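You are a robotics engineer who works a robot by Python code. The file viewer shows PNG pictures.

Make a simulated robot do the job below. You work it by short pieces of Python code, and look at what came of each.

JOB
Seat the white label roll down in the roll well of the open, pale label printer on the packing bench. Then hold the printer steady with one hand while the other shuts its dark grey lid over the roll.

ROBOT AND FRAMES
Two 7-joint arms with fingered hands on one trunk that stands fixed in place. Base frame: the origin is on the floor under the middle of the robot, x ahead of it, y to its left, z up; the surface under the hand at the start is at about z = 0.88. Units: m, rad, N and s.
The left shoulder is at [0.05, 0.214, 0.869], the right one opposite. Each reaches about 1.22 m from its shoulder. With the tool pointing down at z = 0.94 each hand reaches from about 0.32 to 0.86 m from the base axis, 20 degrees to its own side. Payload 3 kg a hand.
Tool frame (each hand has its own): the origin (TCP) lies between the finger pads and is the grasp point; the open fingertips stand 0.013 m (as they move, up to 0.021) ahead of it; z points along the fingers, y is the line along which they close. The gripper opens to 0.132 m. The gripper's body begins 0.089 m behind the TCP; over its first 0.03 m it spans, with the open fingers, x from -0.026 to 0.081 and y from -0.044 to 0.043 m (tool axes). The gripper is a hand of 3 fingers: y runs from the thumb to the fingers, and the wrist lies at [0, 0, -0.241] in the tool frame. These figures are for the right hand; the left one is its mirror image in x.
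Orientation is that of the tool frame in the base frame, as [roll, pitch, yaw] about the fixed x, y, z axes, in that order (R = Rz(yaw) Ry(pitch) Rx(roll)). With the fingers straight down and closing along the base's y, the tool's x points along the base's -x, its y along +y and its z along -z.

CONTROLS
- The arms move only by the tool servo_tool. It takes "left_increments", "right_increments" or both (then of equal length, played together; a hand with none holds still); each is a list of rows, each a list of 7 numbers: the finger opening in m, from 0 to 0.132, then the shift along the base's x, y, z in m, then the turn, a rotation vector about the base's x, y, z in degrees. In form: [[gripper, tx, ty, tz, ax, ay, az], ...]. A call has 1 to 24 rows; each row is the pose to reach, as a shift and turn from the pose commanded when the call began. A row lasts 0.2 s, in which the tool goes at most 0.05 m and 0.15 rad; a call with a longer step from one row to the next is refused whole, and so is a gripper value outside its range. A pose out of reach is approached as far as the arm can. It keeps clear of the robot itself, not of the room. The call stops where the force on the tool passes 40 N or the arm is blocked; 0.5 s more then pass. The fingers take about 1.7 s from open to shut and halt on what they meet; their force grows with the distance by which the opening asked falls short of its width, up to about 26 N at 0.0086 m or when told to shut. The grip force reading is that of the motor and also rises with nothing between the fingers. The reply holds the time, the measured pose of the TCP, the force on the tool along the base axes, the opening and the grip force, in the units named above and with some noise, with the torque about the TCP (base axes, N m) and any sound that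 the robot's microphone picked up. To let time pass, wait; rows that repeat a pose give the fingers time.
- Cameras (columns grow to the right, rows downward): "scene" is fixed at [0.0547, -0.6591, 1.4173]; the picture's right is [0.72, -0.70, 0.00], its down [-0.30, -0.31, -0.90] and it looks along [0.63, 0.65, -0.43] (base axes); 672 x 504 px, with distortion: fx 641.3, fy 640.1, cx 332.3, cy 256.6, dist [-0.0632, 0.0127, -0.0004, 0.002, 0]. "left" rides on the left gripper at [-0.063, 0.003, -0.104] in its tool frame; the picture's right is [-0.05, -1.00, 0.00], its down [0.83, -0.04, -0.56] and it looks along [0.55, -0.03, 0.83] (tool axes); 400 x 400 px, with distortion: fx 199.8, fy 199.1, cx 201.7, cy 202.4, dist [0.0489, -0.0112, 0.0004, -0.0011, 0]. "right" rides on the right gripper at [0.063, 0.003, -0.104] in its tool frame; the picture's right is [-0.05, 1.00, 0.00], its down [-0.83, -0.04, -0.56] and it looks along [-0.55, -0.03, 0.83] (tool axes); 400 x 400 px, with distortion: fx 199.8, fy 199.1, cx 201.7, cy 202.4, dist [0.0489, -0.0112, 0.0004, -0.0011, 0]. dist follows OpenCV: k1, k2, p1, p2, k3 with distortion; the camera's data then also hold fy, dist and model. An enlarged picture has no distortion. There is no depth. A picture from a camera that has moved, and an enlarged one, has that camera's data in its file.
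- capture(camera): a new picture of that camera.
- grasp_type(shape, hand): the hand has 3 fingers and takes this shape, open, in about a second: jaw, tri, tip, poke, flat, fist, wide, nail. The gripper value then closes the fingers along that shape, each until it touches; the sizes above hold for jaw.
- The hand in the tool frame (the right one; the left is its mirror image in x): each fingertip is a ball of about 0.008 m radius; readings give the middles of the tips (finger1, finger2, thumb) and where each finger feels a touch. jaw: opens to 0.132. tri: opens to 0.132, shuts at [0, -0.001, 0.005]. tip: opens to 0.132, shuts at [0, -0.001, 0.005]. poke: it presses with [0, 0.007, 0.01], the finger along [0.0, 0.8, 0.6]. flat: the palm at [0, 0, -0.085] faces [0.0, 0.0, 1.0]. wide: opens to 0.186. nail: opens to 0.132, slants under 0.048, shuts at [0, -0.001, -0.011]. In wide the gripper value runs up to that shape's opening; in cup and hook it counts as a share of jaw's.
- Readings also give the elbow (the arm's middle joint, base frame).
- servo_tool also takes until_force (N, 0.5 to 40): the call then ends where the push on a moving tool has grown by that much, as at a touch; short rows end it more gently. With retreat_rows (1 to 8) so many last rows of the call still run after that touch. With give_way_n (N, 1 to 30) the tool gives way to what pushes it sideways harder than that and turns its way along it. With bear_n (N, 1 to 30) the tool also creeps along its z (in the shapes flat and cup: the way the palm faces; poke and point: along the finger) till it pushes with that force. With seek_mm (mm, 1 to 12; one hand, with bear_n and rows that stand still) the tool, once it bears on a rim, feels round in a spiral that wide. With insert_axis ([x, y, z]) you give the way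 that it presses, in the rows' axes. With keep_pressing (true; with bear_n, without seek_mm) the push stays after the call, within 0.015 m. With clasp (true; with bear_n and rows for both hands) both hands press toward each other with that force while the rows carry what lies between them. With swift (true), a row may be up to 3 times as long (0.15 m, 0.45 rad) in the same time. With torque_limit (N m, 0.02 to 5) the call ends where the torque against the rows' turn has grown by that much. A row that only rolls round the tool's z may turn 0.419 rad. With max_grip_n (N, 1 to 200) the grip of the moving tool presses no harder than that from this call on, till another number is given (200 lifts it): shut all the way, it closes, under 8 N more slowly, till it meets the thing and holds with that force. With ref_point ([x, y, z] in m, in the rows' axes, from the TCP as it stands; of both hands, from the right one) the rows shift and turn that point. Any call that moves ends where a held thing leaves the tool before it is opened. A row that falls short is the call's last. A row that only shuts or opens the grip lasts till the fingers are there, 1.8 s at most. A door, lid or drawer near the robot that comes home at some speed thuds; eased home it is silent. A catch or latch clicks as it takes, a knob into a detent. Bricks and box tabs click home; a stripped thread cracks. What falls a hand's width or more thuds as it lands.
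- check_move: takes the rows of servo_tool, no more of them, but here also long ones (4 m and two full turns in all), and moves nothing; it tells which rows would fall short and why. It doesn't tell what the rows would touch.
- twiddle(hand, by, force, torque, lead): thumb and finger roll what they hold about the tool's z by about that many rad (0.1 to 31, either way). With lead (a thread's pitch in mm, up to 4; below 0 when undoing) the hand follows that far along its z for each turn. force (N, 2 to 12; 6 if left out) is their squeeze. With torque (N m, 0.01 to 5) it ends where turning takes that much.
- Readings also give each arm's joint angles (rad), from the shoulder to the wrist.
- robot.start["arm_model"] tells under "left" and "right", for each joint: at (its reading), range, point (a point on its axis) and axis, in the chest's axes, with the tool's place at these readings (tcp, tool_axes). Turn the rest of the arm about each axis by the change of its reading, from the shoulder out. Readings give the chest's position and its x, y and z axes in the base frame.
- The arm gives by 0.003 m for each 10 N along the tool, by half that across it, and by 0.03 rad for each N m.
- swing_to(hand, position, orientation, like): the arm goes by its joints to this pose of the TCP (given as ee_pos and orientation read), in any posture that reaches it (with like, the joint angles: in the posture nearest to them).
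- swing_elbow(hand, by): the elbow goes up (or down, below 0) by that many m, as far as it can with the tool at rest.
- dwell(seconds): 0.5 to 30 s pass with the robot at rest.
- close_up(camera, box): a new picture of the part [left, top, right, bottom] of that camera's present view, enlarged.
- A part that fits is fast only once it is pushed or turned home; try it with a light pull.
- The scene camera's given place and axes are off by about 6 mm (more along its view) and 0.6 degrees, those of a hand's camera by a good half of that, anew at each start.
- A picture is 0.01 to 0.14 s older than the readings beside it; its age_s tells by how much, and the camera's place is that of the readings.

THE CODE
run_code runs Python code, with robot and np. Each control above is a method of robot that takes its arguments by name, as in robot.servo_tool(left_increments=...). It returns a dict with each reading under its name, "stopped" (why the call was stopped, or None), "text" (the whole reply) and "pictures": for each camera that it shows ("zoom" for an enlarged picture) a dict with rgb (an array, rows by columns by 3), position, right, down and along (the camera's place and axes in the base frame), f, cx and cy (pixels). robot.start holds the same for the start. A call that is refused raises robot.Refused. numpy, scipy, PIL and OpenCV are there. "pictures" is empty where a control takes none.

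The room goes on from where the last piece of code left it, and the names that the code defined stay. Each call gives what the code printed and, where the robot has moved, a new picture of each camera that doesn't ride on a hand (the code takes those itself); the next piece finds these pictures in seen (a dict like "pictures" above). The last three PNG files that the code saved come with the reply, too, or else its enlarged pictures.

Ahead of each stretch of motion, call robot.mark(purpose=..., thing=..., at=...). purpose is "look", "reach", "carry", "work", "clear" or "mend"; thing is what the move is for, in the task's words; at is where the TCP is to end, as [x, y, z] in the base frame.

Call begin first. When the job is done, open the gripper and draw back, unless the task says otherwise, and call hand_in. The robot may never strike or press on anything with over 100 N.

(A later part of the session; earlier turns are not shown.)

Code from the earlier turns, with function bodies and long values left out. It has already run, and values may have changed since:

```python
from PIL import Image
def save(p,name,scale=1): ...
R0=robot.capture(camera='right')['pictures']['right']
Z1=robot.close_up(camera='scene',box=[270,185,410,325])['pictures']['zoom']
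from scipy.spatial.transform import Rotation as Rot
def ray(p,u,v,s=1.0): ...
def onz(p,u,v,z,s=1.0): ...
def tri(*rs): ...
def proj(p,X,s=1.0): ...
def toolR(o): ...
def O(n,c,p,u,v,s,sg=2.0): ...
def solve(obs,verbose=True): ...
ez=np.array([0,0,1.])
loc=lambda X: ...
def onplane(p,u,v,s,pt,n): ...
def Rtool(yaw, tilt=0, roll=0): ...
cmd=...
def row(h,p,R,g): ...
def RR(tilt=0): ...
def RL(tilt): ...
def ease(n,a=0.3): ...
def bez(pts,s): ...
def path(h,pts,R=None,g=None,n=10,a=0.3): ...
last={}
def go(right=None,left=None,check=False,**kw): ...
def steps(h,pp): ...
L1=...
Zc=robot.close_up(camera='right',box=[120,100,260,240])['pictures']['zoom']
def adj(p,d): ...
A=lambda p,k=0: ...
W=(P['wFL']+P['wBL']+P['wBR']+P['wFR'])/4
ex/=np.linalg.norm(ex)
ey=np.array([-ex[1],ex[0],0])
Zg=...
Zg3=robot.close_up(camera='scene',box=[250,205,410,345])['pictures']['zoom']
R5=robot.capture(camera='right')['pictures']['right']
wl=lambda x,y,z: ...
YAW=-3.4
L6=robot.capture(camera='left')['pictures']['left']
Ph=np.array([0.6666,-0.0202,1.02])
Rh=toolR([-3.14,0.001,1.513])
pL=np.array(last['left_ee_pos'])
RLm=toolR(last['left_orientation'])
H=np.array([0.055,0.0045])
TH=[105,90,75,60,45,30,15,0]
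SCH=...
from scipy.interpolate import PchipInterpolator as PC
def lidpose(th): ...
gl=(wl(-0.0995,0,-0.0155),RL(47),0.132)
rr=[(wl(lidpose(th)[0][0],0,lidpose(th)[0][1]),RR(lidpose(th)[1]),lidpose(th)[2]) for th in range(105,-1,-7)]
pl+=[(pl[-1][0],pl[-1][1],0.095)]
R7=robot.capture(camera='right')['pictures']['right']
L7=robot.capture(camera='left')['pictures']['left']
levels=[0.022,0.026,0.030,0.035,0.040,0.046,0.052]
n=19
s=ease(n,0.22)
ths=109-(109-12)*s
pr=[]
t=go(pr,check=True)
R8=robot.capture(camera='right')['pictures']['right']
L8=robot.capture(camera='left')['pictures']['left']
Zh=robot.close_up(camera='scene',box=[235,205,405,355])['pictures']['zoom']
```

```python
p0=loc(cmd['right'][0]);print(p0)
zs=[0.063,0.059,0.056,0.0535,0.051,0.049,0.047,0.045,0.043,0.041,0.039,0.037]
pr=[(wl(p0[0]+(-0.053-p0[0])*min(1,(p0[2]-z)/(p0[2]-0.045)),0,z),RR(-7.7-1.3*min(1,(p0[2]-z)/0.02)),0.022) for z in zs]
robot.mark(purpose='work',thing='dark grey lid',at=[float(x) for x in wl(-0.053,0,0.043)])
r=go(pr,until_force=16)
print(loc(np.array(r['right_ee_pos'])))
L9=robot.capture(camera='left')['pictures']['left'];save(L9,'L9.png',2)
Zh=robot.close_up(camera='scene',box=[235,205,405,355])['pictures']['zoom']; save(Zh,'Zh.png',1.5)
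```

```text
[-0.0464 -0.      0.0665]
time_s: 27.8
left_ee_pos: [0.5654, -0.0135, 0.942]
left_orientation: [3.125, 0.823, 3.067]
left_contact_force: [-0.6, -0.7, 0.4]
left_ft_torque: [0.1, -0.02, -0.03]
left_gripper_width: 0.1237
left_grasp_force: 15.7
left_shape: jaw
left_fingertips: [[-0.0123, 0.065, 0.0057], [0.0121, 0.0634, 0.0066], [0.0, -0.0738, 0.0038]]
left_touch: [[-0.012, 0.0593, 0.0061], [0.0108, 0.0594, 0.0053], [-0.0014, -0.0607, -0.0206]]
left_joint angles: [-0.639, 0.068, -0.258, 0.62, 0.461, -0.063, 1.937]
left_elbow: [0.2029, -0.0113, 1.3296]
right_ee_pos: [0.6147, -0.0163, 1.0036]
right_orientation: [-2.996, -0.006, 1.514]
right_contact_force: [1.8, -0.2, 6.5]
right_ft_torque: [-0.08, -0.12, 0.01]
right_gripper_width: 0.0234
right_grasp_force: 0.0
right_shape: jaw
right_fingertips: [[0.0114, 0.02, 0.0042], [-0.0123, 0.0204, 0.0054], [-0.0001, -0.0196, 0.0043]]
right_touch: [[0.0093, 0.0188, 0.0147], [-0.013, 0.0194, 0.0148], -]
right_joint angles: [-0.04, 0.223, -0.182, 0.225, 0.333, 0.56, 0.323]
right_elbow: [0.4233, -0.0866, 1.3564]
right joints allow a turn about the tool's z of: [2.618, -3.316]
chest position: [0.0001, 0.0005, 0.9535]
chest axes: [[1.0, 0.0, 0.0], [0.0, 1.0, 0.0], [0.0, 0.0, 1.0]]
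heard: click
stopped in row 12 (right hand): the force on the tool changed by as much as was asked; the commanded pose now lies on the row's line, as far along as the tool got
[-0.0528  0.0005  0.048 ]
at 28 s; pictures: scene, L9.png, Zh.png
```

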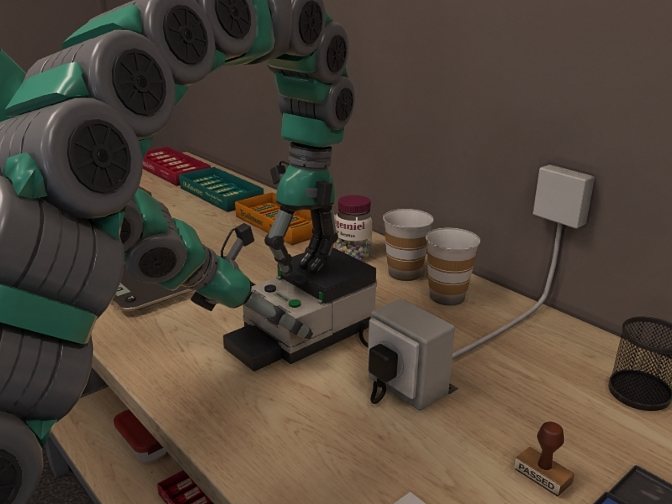

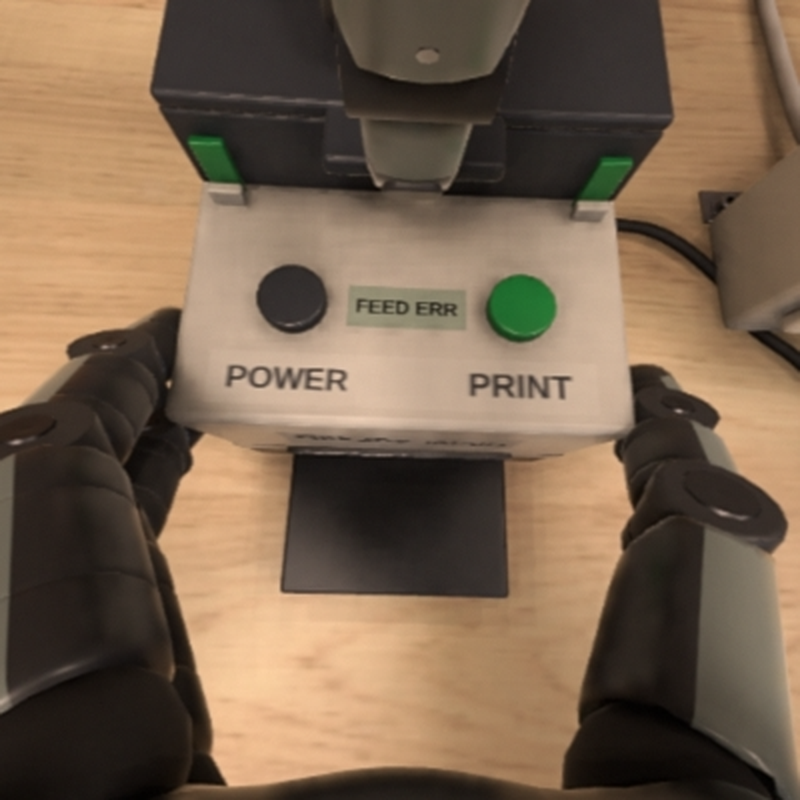

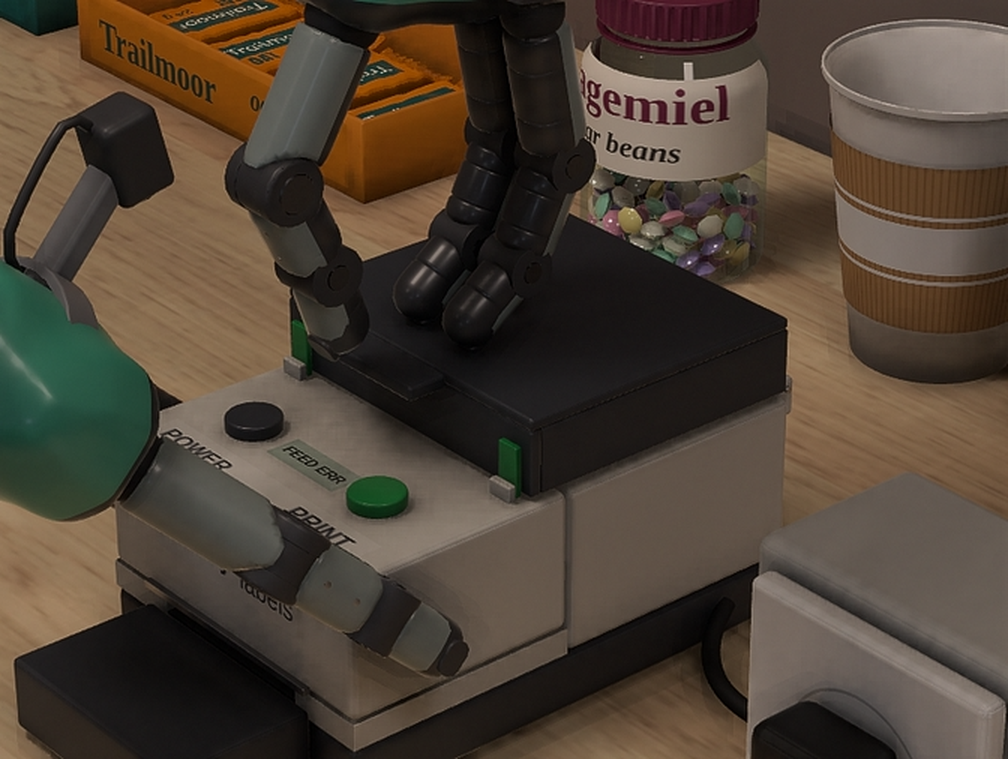

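```python
robot.mark(purpose='clear',thing='dark grey lid',at=[float(x) for x in wl(-0.053,0,0.08)])
pr=path('right',[wl(-0.053,0,0.08)],RR(-6),0.022,n=5,a=0.4)
r=go(pr)
import time; time.sleep(2.0)
La=robot.capture(camera='left')['pictures']['left'];save(La,'La.png',2)
Zj=robot.close_up(camera='scene',box=[255,215,345,305])['pictures']['zoom']
Image.fromarray(np.clip((Zj['rgb']/255.)**0.6*255,0,255).astype('uint8')).resize((1008,759),Image.LANCZOS).save('Zj.png')
Zk=robot.close_up(camera='right',box=[140,140,280,260])['pictures']['zoom']
Image.fromarray(np.clip((Zk['rgb']/255.)**0.6*255,0,255).astype('uint8')).resize((900,900),Image.LANCZOS).save('Zk.png')
stA=dict(last)
```

```text
time_s: 29.3
left_ee_pos: [0.5654, -0.0134, 0.942]
left_orientation: [3.126, 0.823, 3.065]
left_contact_force: [-1.1, -1.9, 1.0]
left_ft_torque: [0.07, -0.04, 0.0]
left_gripper_width: 0.1237
left_grasp_force: 14.9
left_shape: jaw
left_fingertips: [[-0.0123, 0.065, 0.0057], [0.0121, 0.0634, 0.0066], [0.0, -0.0738, 0.0038]]
left_touch: [[-0.0116, 0.0588, 0.0064], [0.0111, 0.059, 0.0045], [-0.0013, -0.061, -0.021]]
left_joint angles: [-0.639, 0.068, -0.26, 0.62, 0.461, -0.063, 1.937]
left_elbow: [0.2029, -0.0113, 1.3296]
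right_ee_pos: [0.6136, -0.0184, 1.0327]
right_orientation: [-3.036, -0.001, 1.515]
right_contact_force: [0.2, 0.7, -0.4]
right_ft_torque: [-0.01, -0.03, 0.01]
right_gripper_width: 0.0227
right_grasp_force: 0.0
right_shape: jaw
right_fingertips: [[0.0122, 0.0193, 0.0057], [-0.012, 0.019, 0.0052], [-0.0001, -0.0196, 0.0043]]
right_joint angles: [-0.04, 0.208, -0.182, 0.222, 0.33, 0.565, 0.326]
right_elbow: [0.4085, -0.0867, 1.3717]
right joints allow a turn about the tool's z of: [2.618, -3.316]
chest position: [0.0001, 0.0005, 0.9535]
chest axes: [[1.0, 0.0, 0.0], [0.0, 1.0, 0.0], [0.0, 0.0, 1.0]]
at 29 s; pictures: scene, La.png, Zj.png, Zk.png
```

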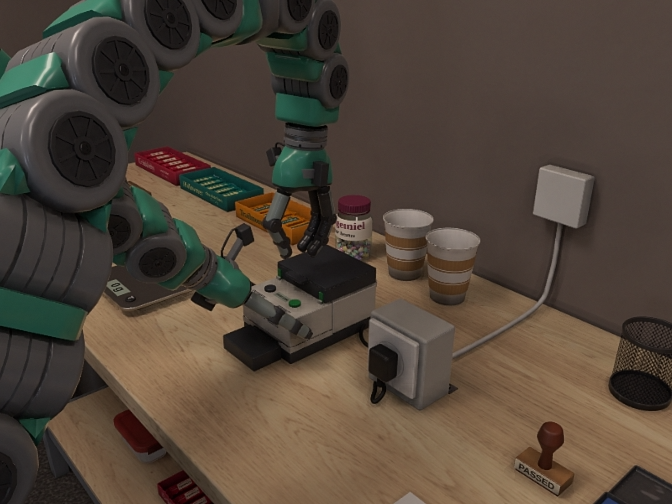

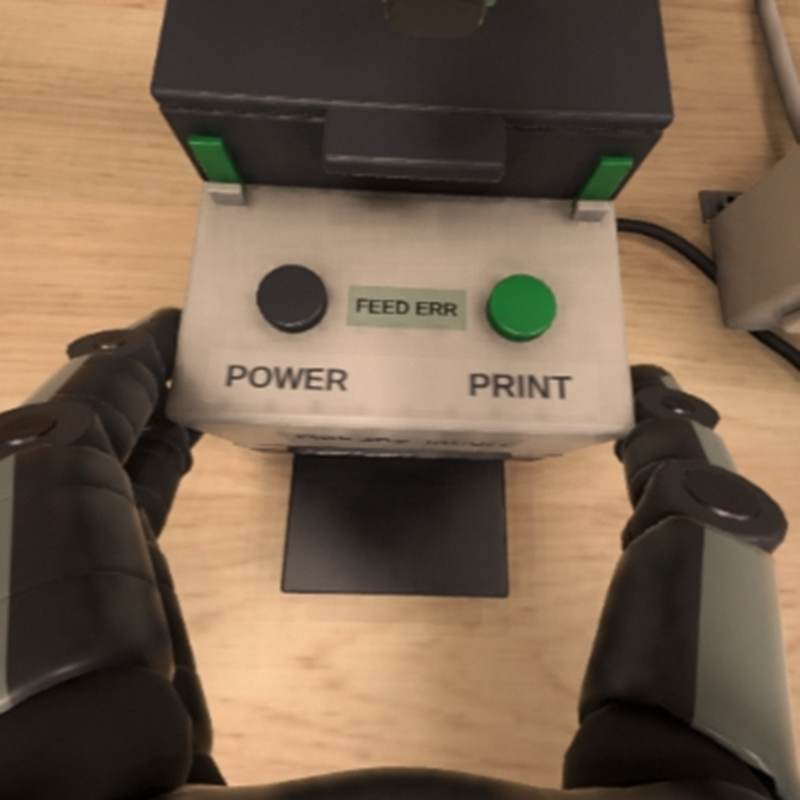

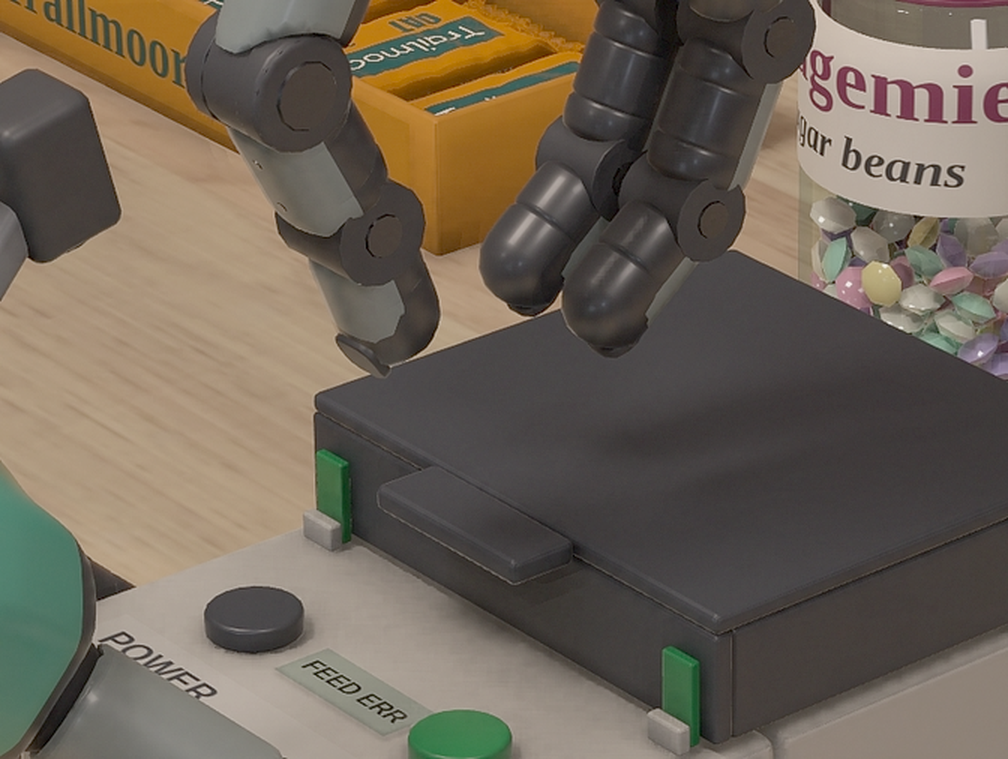

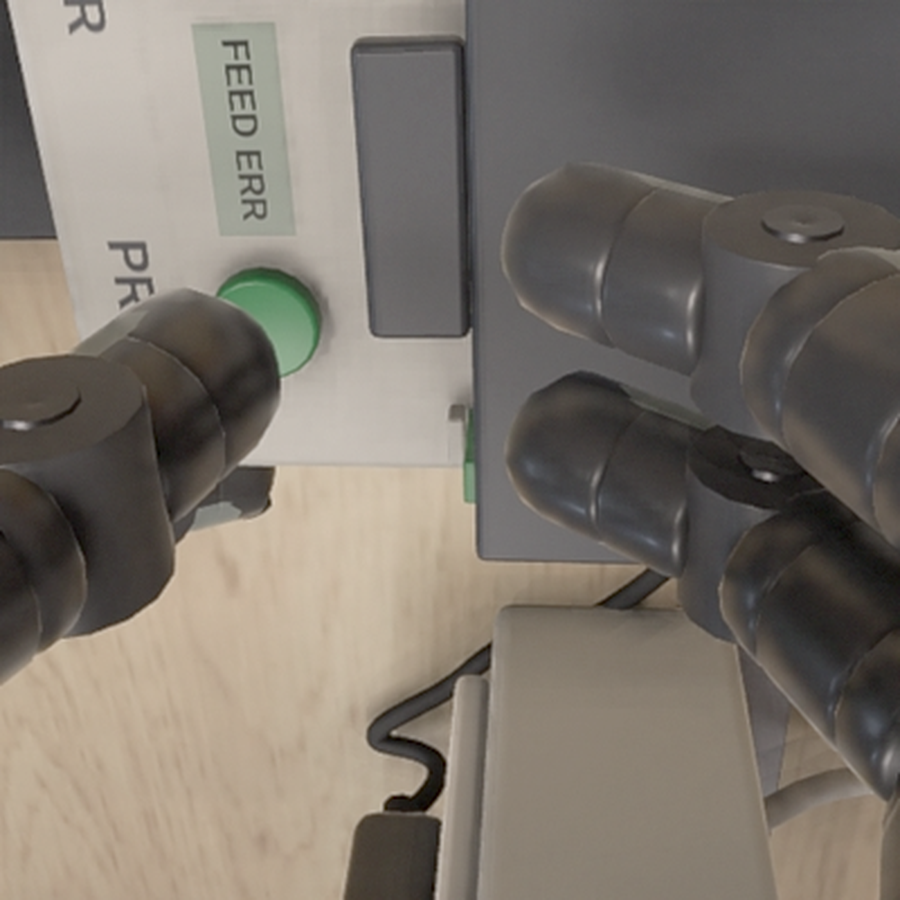

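```python
T=lambda *rs: (lambda r:(loc(r[0]),np.round(r[1],4)))(tri(*rs))
print('roll top', T(ray(A(R5,1),399,356,2),ray(A(R7,1),159,319,2),ray(A(L7,2),408,61,2),ray(A(L6,2),410,72,2),ray(A(Zg3),474,405,1.5)))
print('wBL',T(ray(A(R5,1),501,253,2),ray(A(R7,1),217,235,2),ray(A(Z1),437,450,1.5)))
print('wFL',T(ray(A(R5,1),276,262,2),ray(A(R7,1),25,246,2),ray(A(L7,2),297,160,2),ray(A(Z1),257,520,1.5)))
zr=W[2]+0.003
print('core',[loc(onz(A(R5,1),u,v,zr,2)) for u,v in((367,357),(431,357),(317,350),(481,350))])
print('coreZc',[onz(A(Zc,1),u,v,0.937,2) for u,v in((385,352),(535,352),(460,284),(460,423))])
print('tab tip R top',T(ray(A(Zj),512,564,1.5),ray(A(Zk,1),371,337,2.25)))
print('tab tip L top',T(ray(A(Zj),378,490,1.5),ray(A(Zk,1),351,45,2.25)))
print('tab tip R bottom',loc(onplane(A(Zj),512,586,1.5,W+ey*-0.02,ey)),loc(onplane(A(Zj),572,560,1.5,W+ey*-0.02,ey)))
print('lid corner R',T(ray(A(Zj),722,620,1.5),ray(A(Zk,1),478,558,2.25)))
Ph=np.array(stA['right_ee_pos']);Rh=toolR(stA['right_orientation'])
for n_,(u,v,x) in dict(t_dj=(382,235,-0.0105),t_mj=(308,95,-0.012),nail_end=(388,377,-0.005),nail_top=(365,345,-0.005),f_dj=(712,220,-0.022),f_mj=(787,35,-0.022),f_tip=(605,305,-0.012),f_nail=(612,357,-0.012)).items():
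    print(n_,Rh.T@(onplane(A(Zj),u,v,1.5,Ph+Rh[:,0]*x,Rh[:,0])-Ph))
print('table edge',onz(A(L1,2),400,645,0.8825,2),onz(A(R0,1),200,68,0.8825,2))
print('paper',onz(A(R0,1),326,172,0.8825,2),onz(A(R0,1),342,258,0.8825,2),'cable',onz(A(R0,1),478,316,0.8825,2),'plug',onz(A(R0,1),487,335,0.94,2),'socket',onz(A(R0,1),436,350,0.8825,2))
def RX(a): # right hand, closing along x; a>0: wrist leans to the right (-y)
    return Rot.from_euler('z',YAW,degrees=True)*Rot.from_euler('x',a,degrees=True)*Rot.from_euler('z',-YAW,degrees=True)*RR(0)
print(RX(45).as_matrix()[:,2])
for spot in ([0.48,-0.30],[0.50,-0.32],[0.677,-0.36]):
  for a0,a1 in((-45,45),(-30,60)):
    q=[(wl(0,0,0.1),RR(0),0.05),(np.r_[spot,1.05],RR(0),0.05),(np.r_[spot,0.935],RR(0),0.05),(np.r_[spot,0.915],RX(a0),0.05),(np.r_[spot,0.925],RX(0),0.05),(np.r_[spot,0.915],RX(a1),0.05),(np.r_[spot,0.92],RX(0),0.05)]
    print(spot,a0,go(q,check=True).split('\n')[0])
```

```text
roll top (array([-0.0001,  0.0017,  0.0036]), array([0.0007, 0.0009, 0.0003, 0.0004, 0.0011]))
wBL (array([0.0331, 0.0333, 0.0007]), array([0.0009, 0.0007, 0.0014]))
wFL (array([-0.0351,  0.0339,  0.0007]), array([0.001 , 0.0018, 0.0011, 0.0017]))
core [array([-0.0115,  0.0023,  0.003 ]), array([0.0106, 0.0011, 0.003 ]), array([-0.0282,  0.0058,  0.003 ]), array([0.0276, 0.0028, 0.003 ])]
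coreZc [array([ 0.6662, -0.3747,  0.937 ]), array([ 0.6878, -0.3772,  0.937 ]), array([ 0.6782, -0.3659,  0.937 ]), array([ 0.6757, -0.3872,  0.937 ])]
tab tip R top (array([-0.0616, -0.0189,  0.0284]), array([0.0002, 0.0002]))
tab tip L top (array([-0.0615,  0.0201,  0.0277]), array([0.0004, 0.0004]))
tab tip R bottom [-0.0624 -0.02    0.0248] [-0.0489 -0.02    0.0254]
lid corner R (array([-0.0472, -0.0573,  0.028 ]), array([0.0008, 0.0008]))
t_dj [-0.0105 -0.0309 -0.0147]
t_mj [-0.012  -0.0494 -0.0428]
nail_end [-0.005  -0.023   0.0145]
nail_top [-0.005  -0.0285  0.0075]
f_dj [-0.022   0.0328 -0.0101]
f_mj [-0.022   0.0463 -0.0419]
f_tip [-0.012   0.0186  0.0066]
f_nail [-0.012   0.0212  0.0169]
table edge [ 0.3491 -0.0028  0.8825] [ 0.3235 -0.4219  0.8825]
paper [ 0.4092 -0.342   0.8825] [ 0.4854 -0.3475  0.8825] cable [ 0.5729 -0.2127  0.8825] plug [ 0.5707 -0.2123  0.94  ] socket [ 0.6066 -0.2648  0.8825]
[ 0.0419  0.7059 -0.7071]
[0.48, -0.3] -45 every row is in reach
[0.48, -0.3] -30 every row is in reach
[0.5, -0.32] -45 every row is in reach
[0.5, -0.32] -30 every row is in reach
[0.677, -0.36] -45 every row is in reach
[0.677, -0.36] -30 every row is in reach
at 29 s; pictures: scene
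```

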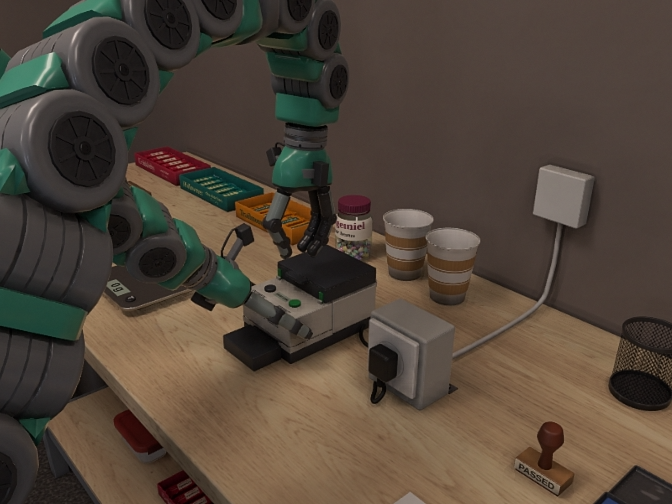

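```python
robot.mark(purpose='mend',thing='dark grey lid',at=[float(x) for x in wl(-0.063,0,0.02)])
r=robot.grasp_type(shape='poke',hand='right');print(r['text']);stB=r
Zj=robot.close_up(camera='scene',box=[235,175,365,305])['pictures']['zoom']
Image.fromarray(np.clip((Zj['rgb']/255.)**0.6*255,0,255).astype('uint8')).resize((1008,759),Image.LANCZOS).save('Zj.png')
Ra=robot.capture(camera='right')['pictures']['right'];save(Ra,'Ra.png',2)
```

```text
time_s: 30.9
left_ee_pos: [0.5654, -0.0134, 0.942]
left_orientation: [3.126, 0.823, 3.065]
left_contact_force: [-1.5, -0.5, 0.8]
left_ft_torque: [0.12, -0.05, 0.0]
left_gripper_width: 0.1237
left_grasp_force: 15.3
left_shape: jaw
left_fingertips: [[-0.0123, 0.065, 0.0057], [0.0121, 0.0634, 0.0066], [0.0, -0.0738, 0.0038]]
left_touch: [[-0.0119, 0.0588, 0.0059], [0.0108, 0.058, 0.0048], [-0.0015, -0.0616, -0.0221]]
left_joint angles: [-0.639, 0.068, -0.26, 0.62, 0.461, -0.063, 1.937]
left_elbow: [0.2029, -0.0113, 1.3296]
right_ee_pos: [0.6136, -0.0183, 1.0329]
right_orientation: [-3.036, -0.001, 1.515]
right_contact_force: [0.6, -0.3, 0.0]
right_ft_torque: [-0.01, 0.0, 0.01]
right_gripper_width: 0.0
right_grasp_force: 0.0
right_shape: poke
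right_fingertips: [[0.012, 0.0178, -0.018], [-0.0122, 0.0159, -0.0191], [0.0009, 0.0277, -0.0138]]
right_joint angles: [-0.04, 0.208, -0.182, 0.222, 0.33, 0.565, 0.326]
right_elbow: [0.4085, -0.0867, 1.3717]
chest position: [0.0001, 0.0005, 0.9535]
chest axes: [[1.0, 0.0, 0.0], [0.0, 1.0, 0.0], [0.0, 0.0, 1.0]]
at 31 s; pictures: scene, Zj.png, Ra.png
```

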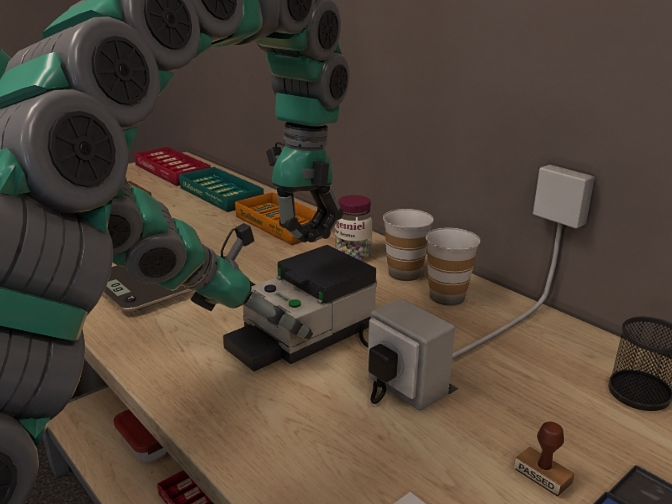

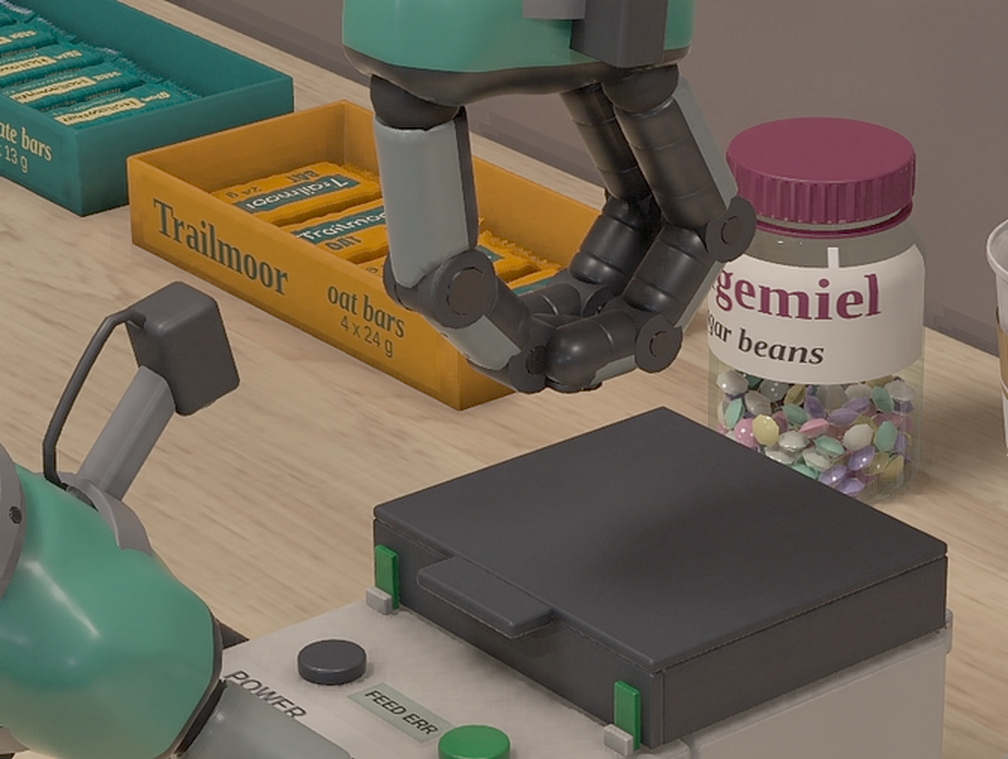

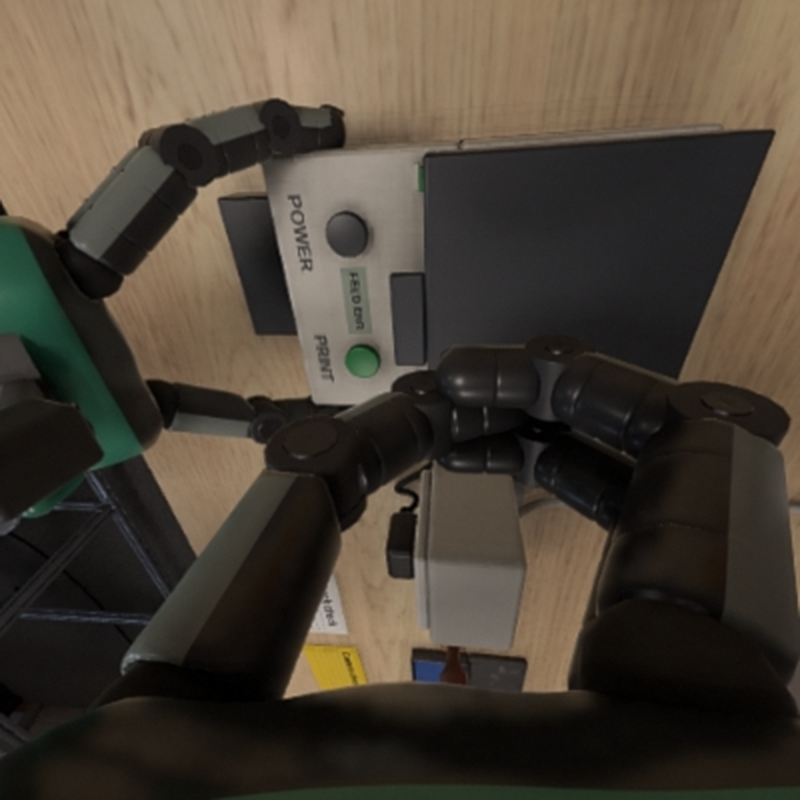

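```python
r=go([(cmd['right'][0],cmd['right'][1],0.132)]);stB=r
Zj=robot.close_up(camera='scene',box=[235,175,365,305])['pictures']['zoom']
Image.fromarray(np.clip((Zj['rgb']/255.)**0.6*255,0,255).astype('uint8')).resize((1008,759),Image.LANCZOS).save('Zj.png')
```

```text
time_s: 31.4
left_ee_pos: [0.5654, -0.0132, 0.942]
left_orientation: [3.121, 0.824, 3.065]
left_contact_force: [-1.4, -0.4, 0.3]
left_mean force: [-1.16, -0.93, -0.11]
left_ft_torque: [0.14, -0.05, 0.07]
left_gripper_width: 0.1224
left_grasp_force: 15.3
left_shape: jaw
left_fingertips: [[-0.0124, 0.0645, 0.0061], [0.0121, 0.0634, 0.0066], [0.0, -0.0738, 0.0038]]
left_touch: [[-0.0126, 0.0592, 0.0061], [0.0115, 0.0593, 0.0063], [-0.0022, -0.0602, -0.0213]]
left_joint angles: [-0.639, 0.068, -0.262, 0.62, 0.463, -0.063, 1.937]
left_elbow: [0.2029, -0.0113, 1.3296]
right_ee_pos: [0.6136, -0.0183, 1.0329]
right_orientation: [-3.036, -0.001, 1.515]
right_contact_force: [0.5, -0.2, 0.3]
right_mean force: [0.07, 0.15, 0.07]
right_ft_torque: [-0.03, 0.02, 0.0]
right_gripper_width: 0.0
right_grasp_force: 0.0
right_shape: poke
right_fingertips: [[0.0124, 0.0168, -0.0196], [-0.012, 0.0153, -0.02], [-0.0003, 0.028, -0.0152]]
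right_joint angles: [-0.04, 0.208, -0.182, 0.222, 0.33, 0.565, 0.326]
right_elbow: [0.4085, -0.0867, 1.3717]
right joints allow a turn about the tool's z of: [2.618, -3.316]
chest position: [0.0001, 0.0005, 0.9535]
chest axes: [[1.0, 0.0, 0.0], [0.0, 1.0, 0.0], [0.0, 0.0, 1.0]]
at 31 s; pictures: scene, Zj.png
```

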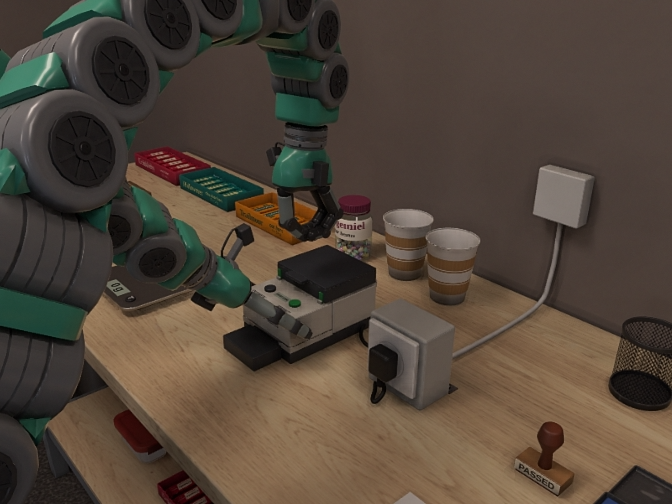

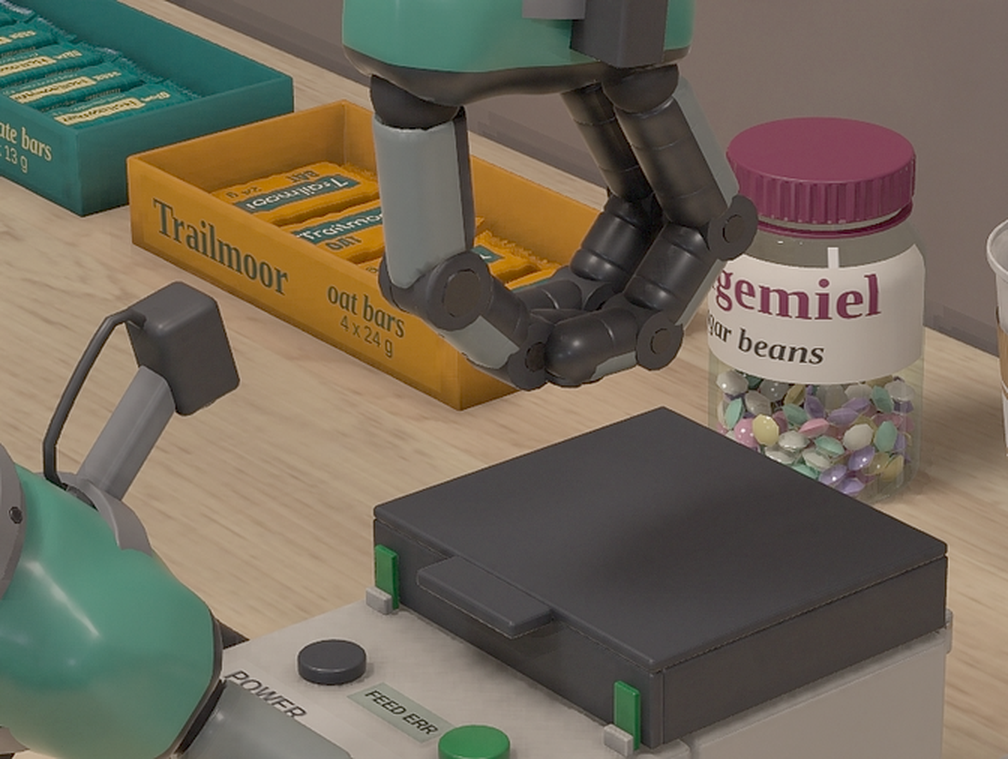

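```python
def hook(th,t,g,u,nn):
    a=np.radians(th);U=np.array([-np.cos(a),np.sin(a)]);N=np.array([np.sin(a),np.cos(a)])
    Tb=H+U*u+N*nn;tt=np.radians(t);yt=np.array([np.cos(tt),np.sin(tt)]);zt_=np.array([np.sin(tt),-np.cos(tt)])
    C=Tb+yt*(g/2+0.009)-zt_*0.0044
    return (wl(C[0],0,C[1]),RR(t),g)
seq=[(wl(-0.025,0,0.075),RR(21),0.132),hook(0,21,0.064,0.129,0.03),hook(0,21,0.064,0.127,0.011),hook(0,21,0.064,0.120,0.010),hook(10,21,0.064,0.118,0.011),hook(40,16,0.05,0.117,0.011),hook(70,14,0.03,0.117,0.011),hook(100,17,0.026,0.117,0.011),(wl(0.10,0,0.14),RR(16),0.024),(wl(0.02,0,0.12),RR(4),0.024),(wl(0.017,0,0.02),RR(4),0.024)]
for q in seq: print(loc(q[0]))
t=go(seq,check=True);print(t)
if t.startswith('every'):
    robot.mark(purpose='mend',thing='dark grey lid',at=[float(x) for x in seq[3][0]])
    r=go(path('right',[seq[0][0]],seq[0][1],0.132,n=6,a=0.35))
    r=robot.grasp_type(shape='jaw',hand='right');print(r['text']);last.update(r)
    Zj=robot.close_up(camera='scene',box=[215,165,385,325])['pictures']['zoom']
    Image.fromarray(np.clip((Zj['rgb']/255.)**0.6*255,0,255).astype('uint8')).resize((1008,759),Image.LANCZOS).save('Zj.png')
    Ra=robot.capture(camera='right')['pictures']['right'];save(Ra,'Ra.png',2)
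```

```text
[-0.025 -0.     0.075]
[-0.0373 -0.      0.0533]
[-0.0353 -0.      0.0343]
[-0.0283 -0.      0.0333]
[-0.0226  0.      0.0546]
[ 0.0039 -0.      0.1017]
[ 0.0475 -0.      0.1283]
[0.1059 0.     0.1285]
[ 0.1  -0.    0.14]
[ 0.02 -0.    0.12]
[0.017 0.    0.02 ]
every row is in reach
right fingertips at the last pose, as now bent (base frame): [[0.7, -0.01, 0.993], [0.697, -0.034, 0.993], [0.709, -0.023, 0.99]]
time_s: 33.6
left_ee_pos: [0.5654, -0.0132, 0.942]
left_orientation: [3.121, 0.824, 3.065]
left_contact_force: [-1.0, 0.5, 0.5]
left_ft_torque: [0.2, -0.05, -0.01]
left_gripper_width: 0.1221
left_grasp_force: 14.5
left_shape: jaw
left_fingertips: [[-0.0124, 0.0645, 0.0061], [0.0121, 0.0634, 0.0066], [-0.0001, -0.0727, 0.0039]]
left_touch: [[-0.0116, 0.0591, 0.0062], [0.0113, 0.0591, 0.0049], [-0.0013, -0.0614, -0.021]]
left_joint angles: [-0.639, 0.068, -0.262, 0.62, 0.464, -0.063, 1.937]
left_elbow: [0.1981, -0.0118, 1.3327]
right_ee_pos: [0.6412, -0.0197, 1.0293]
right_orientation: [2.773, -0.003, 1.514]
right_contact_force: [-0.1, 0.4, 0.5]
right_ft_torque: [0.03, 0.0, 0.01]
right_gripper_width: 0.0
right_grasp_force: 0.0
right_shape: poke
right_fingertips: [[0.0118, 0.0169, -0.0199], [-0.012, 0.0153, -0.02], [-0.0003, 0.028, -0.0152]]
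right_joint angles: [-0.216, 0.115, -0.173, 0.382, 0.211, 0.304, 0.351]
right_elbow: [0.3165, -0.0622, 1.3991]
right joints allow a turn about the tool's z of: [0.0, -3.84]
chest position: [0.0001, 0.0005, 0.9535]
chest axes: [[1.0, 0.0, 0.0], [0.0, 1.0, 0.0], [0.0, 0.0, 1.0]]
time_s: 34.5
left_ee_pos: [0.5653, -0.0131, 0.942]
left_orientation: [3.121, 0.824, 3.065]
left_contact_force: [-1.6, 0.2, -0.4]
left_ft_torque: [0.17, -0.03, 0.02]
left_gripper_width: 0.1221
left_grasp_force: 15.0
left_shape: jaw
left_fingertips: [[-0.0124, 0.0645, 0.0061], [0.0121, 0.0634, 0.0066], [-0.0001, -0.0727, 0.0039]]
left_touch: [[-0.0122, 0.0587, 0.0058], [0.0104, 0.0588, 0.0043], [-0.0017, -0.0612, -0.022]]
left_joint angles: [-0.639, 0.068, -0.262, 0.62, 0.464, -0.063, 1.937]
left_elbow: [0.1981, -0.0118, 1.3327]
right_ee_pos: [0.6422, -0.0189, 1.0271]
right_orientation: [2.774, -0.002, 1.514]
right_contact_force: [-0.5, -0.5, 0.5]
right_ft_torque: [0.05, -0.02, -0.02]
right_gripper_width: 0.1312
right_grasp_force: 0.1
right_shape: jaw
right_fingertips: [[0.0115, 0.0719, 0.0063], [-0.0122, 0.0686, 0.0071], [-0.0003, -0.0672, 0.0075]]
right_joint angles: [-0.216, 0.117, -0.173, 0.382, 0.211, 0.304, 0.351]
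right_elbow: [0.3165, -0.0622, 1.3991]
chest position: [0.0001, 0.0005, 0.9535]
chest axes: [[1.0, 0.0, 0.0], [0.0, 1.0, 0.0], [0.0, 0.0, 1.0]]
at 34 s; pictures: scene, Zj.png, Ra.png
```

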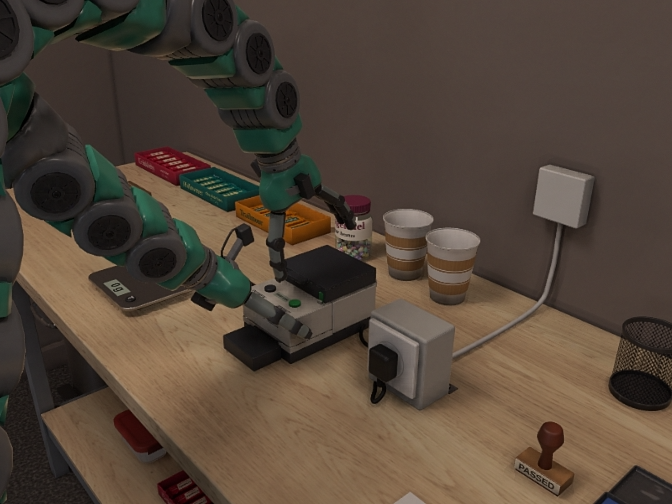

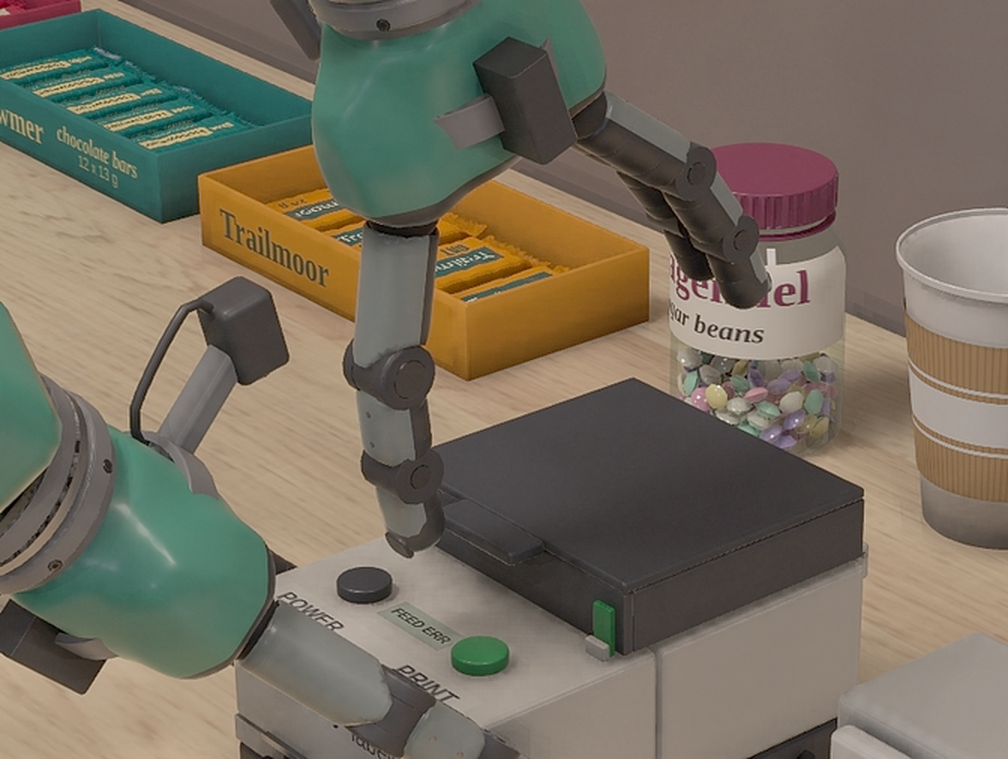

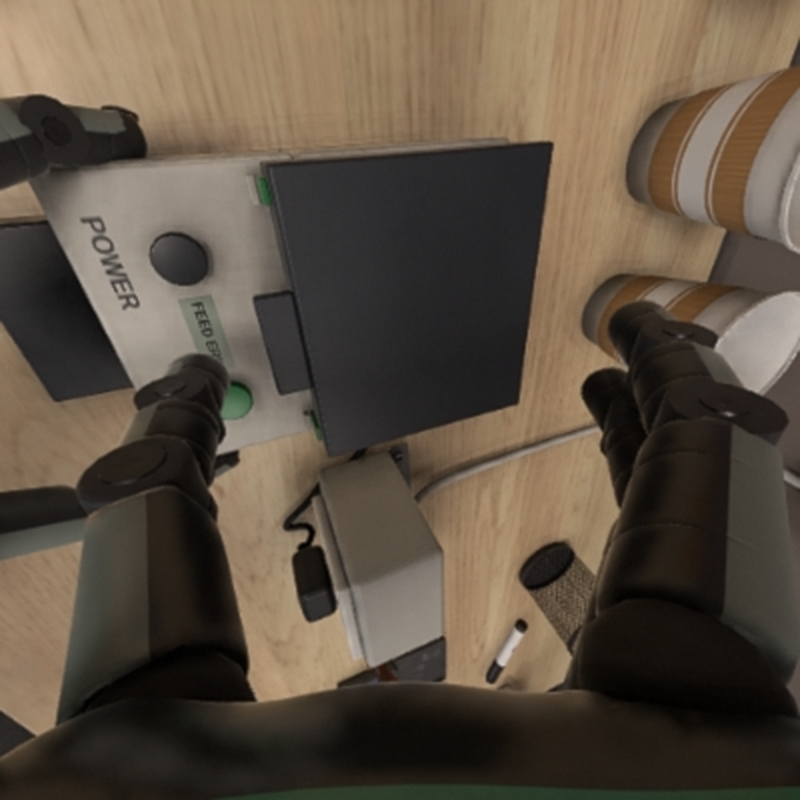

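```python
q1=hook(0,21,0.064,0.128,0.0135)
n=9;s=ease(n,0.35)
ps=bez([cmd['right'][0],wl(-0.040,0,0.06),q1[0]],s)
gs=np.clip(0.132-0.016*np.arange(1,n+1),0.064,1)
pr=[(ps[i],RR(21),gs[i]) for i in range(n)]
r=go(pr)
def tips(r,h='right'):
    p=np.array(r[h+'_ee_pos']);R=toolR(r[h+'_orientation'])
    return np.array([loc(p+R@np.array(t)) for t in r[h+'_fingertips']])
print(loc(np.array(r['right_ee_pos'])),loc(q1[0]));print(tips(r))
def snap(box,name='Zj.png',cam='scene',g=0.6):
    z=robot.close_up(camera=cam,box=box)['pictures']['zoom'];k=1.5 if cam=='scene' else 2
    im=Image.fromarray(np.clip((z['rgb']/255.)**g*255,0,255).astype('uint8'));im.resize((int(im.width*k),int(im.height*k)),Image.LANCZOS).save(name);return z
Zj=snap([245,225,355,320])
Ra=robot.capture(camera='right')['pictures']['right'];save(Ra,'Ra.png',2)
La=robot.capture(camera='left')['pictures']['left'];save(La,'La.png',2)
```

```text
time_s: 36.8
left_ee_pos: [0.5653, -0.0131, 0.942]
left_orientation: [3.121, 0.824, 3.063]
left_contact_force: [-1.3, -0.1, -0.3]
left_ft_torque: [0.25, -0.01, 0.02]
left_gripper_width: 0.122
left_grasp_force: 15.3
left_shape: jaw
left_fingertips: [[-0.0124, 0.0645, 0.0061], [0.0121, 0.0634, 0.0066], [-0.0001, -0.0727, 0.0039]]
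left_touch: [[-0.0122, 0.059, 0.0065], [0.0117, 0.0583, 0.0047], [-0.0024, -0.0613, -0.0211]]
left_joint angles: [-0.639, 0.068, -0.262, 0.62, 0.464, -0.063, 1.937]
left_elbow: [0.1981, -0.0118, 1.3327]
right_ee_pos: [0.6311, -0.0193, 0.9882]
right_orientation: [2.775, 0.0, 1.511]
right_contact_force: [-0.8, -0.9, -0.4]
right_ft_torque: [0.0, -0.01, 0.01]
right_gripper_width: 0.0586
right_grasp_force: 0.0
right_shape: jaw
right_fingertips: [[0.0115, 0.0352, 0.0052], [-0.0117, 0.0359, 0.005], [-0.0001, -0.0392, 0.0041]]
right_joint angles: [-0.284, 0.119, -0.136, 0.417, 0.124, 0.258, 0.408]
right_elbow: [0.3235, -0.0618, 1.3841]
right joints allow a turn about the tool's z of: [0.0, -4.014]
chest position: [0.0001, 0.0005, 0.9535]
chest axes: [[1.0, 0.0, 0.0], [0.0, 1.0, 0.0], [0.0, 0.0, 1.0]]
[-0.0363 -0.0015  0.0326] [-0.0363 -0.      0.0368]
[[-0.0015  0.01    0.0404]
 [-0.001  -0.0132  0.0408]
 [-0.0714 -0.0016  0.0147]]
at 37 s; pictures: scene, Zj.png, Ra.png, La.png
```

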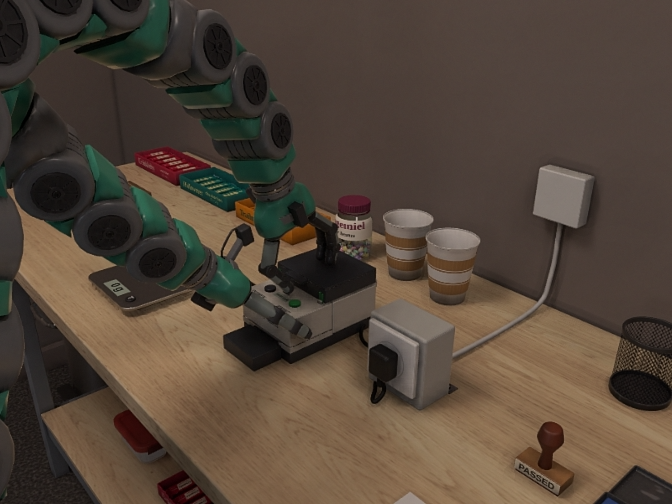

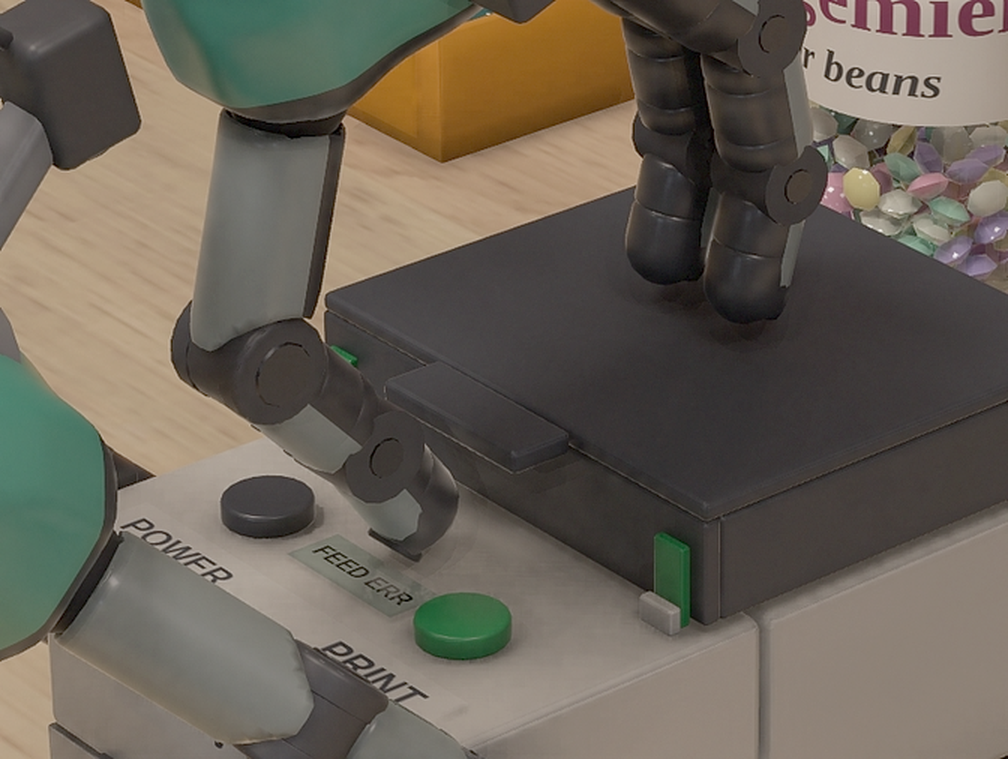

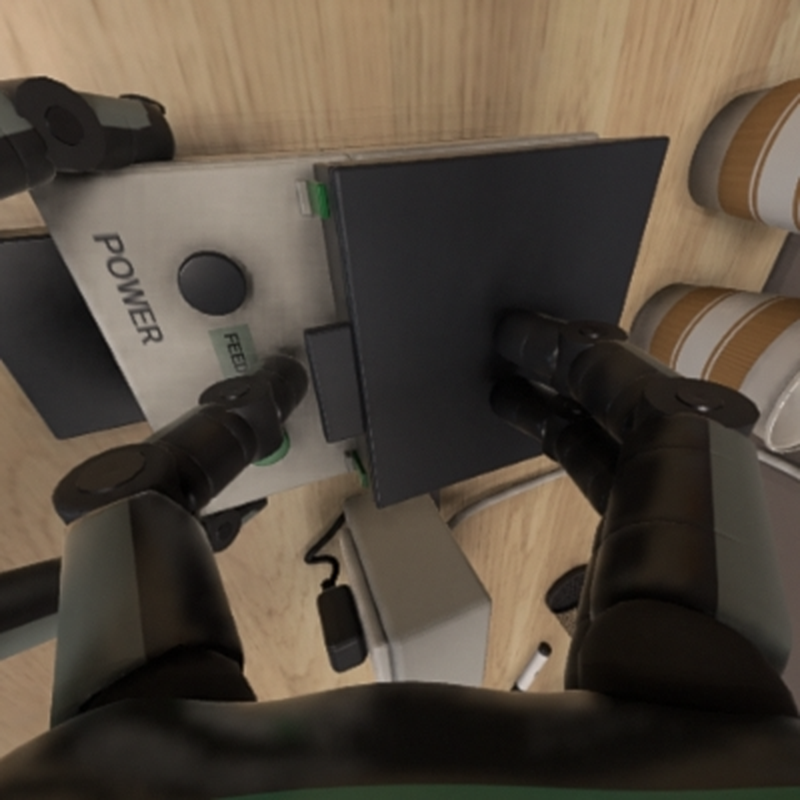

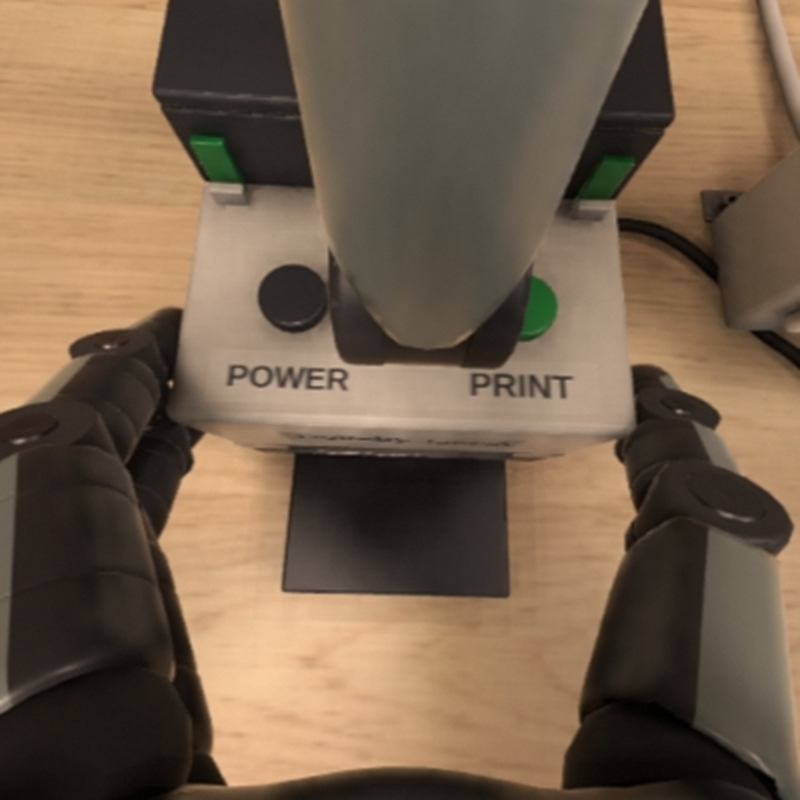

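```python
p0=cmd['right'][0]
d=[(0.003,0.0005),(0.0062,0.001),(0.0082,0.002),(0.0094,0.004),(0.010,0.0065),(0.0105,0.009),(0.011,0.012),(0.0114,0.015),(0.0118,0.018),(0.012,0.020)]
pr=[(p0+ex*a+ez*b,RR(21),0.064) for a,b in d]
r=go(pr,until_force=18)
print(tips(r))
Zj=snap([245,225,355,320])
Ra=robot.capture(camera='right')['pictures']['right'];save(Ra,'Ra.png',2)
La=robot.capture(camera='left')['pictures']['left'];save(La,'La.png',2)
```

```text
time_s: 39.2
left_ee_pos: [0.5652, -0.0131, 0.942]
left_orientation: [3.119, 0.825, 3.062]
left_contact_force: [-1.8, -0.1, -0.4]
left_ft_torque: [0.17, -0.05, -0.01]
left_gripper_width: 0.122
left_grasp_force: 15.1
left_shape: jaw
left_fingertips: [[-0.0124, 0.0645, 0.0061], [0.0121, 0.0634, 0.0066], [-0.0001, -0.0727, 0.0039]]
left_touch: [[-0.0121, 0.0593, 0.006], [0.0101, 0.0595, 0.0051], [-0.0024, -0.0608, -0.0206]]
left_joint angles: [-0.639, 0.068, -0.262, 0.62, 0.464, -0.063, 1.937]
left_elbow: [0.1981, -0.0118, 1.3327]
right_ee_pos: [0.6418, -0.0192, 1.009]
right_orientation: [2.775, 0.001, 1.514]
right_contact_force: [0.4, 0.1, -0.7]
right_ft_torque: [-0.02, -0.03, 0.0]
right_gripper_width: 0.0636
right_grasp_force: 0.1
right_shape: jaw
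right_fingertips: [[0.0114, 0.0388, 0.0053], [-0.0117, 0.0396, 0.0047], [-0.0002, -0.0405, 0.0044]]
right_joint angles: [-0.265, 0.122, -0.133, 0.394, 0.117, 0.284, 0.401]
right_elbow: [0.3235, -0.0656, 1.393]
right joints allow a turn about the tool's z of: [0.175, -3.84]
chest position: [0.0001, 0.0005, 0.9535]
chest axes: [[1.0, 0.0, 0.0], [0.0, 1.0, 0.0], [0.0, 0.0, 1.0]]
[[ 0.0125  0.0107  0.0624]
 [ 0.0131 -0.0124  0.0632]
 [-0.0618 -0.0011  0.0348]]
at 39 s; pictures: scene, Zj.png, Ra.png, La.png
```

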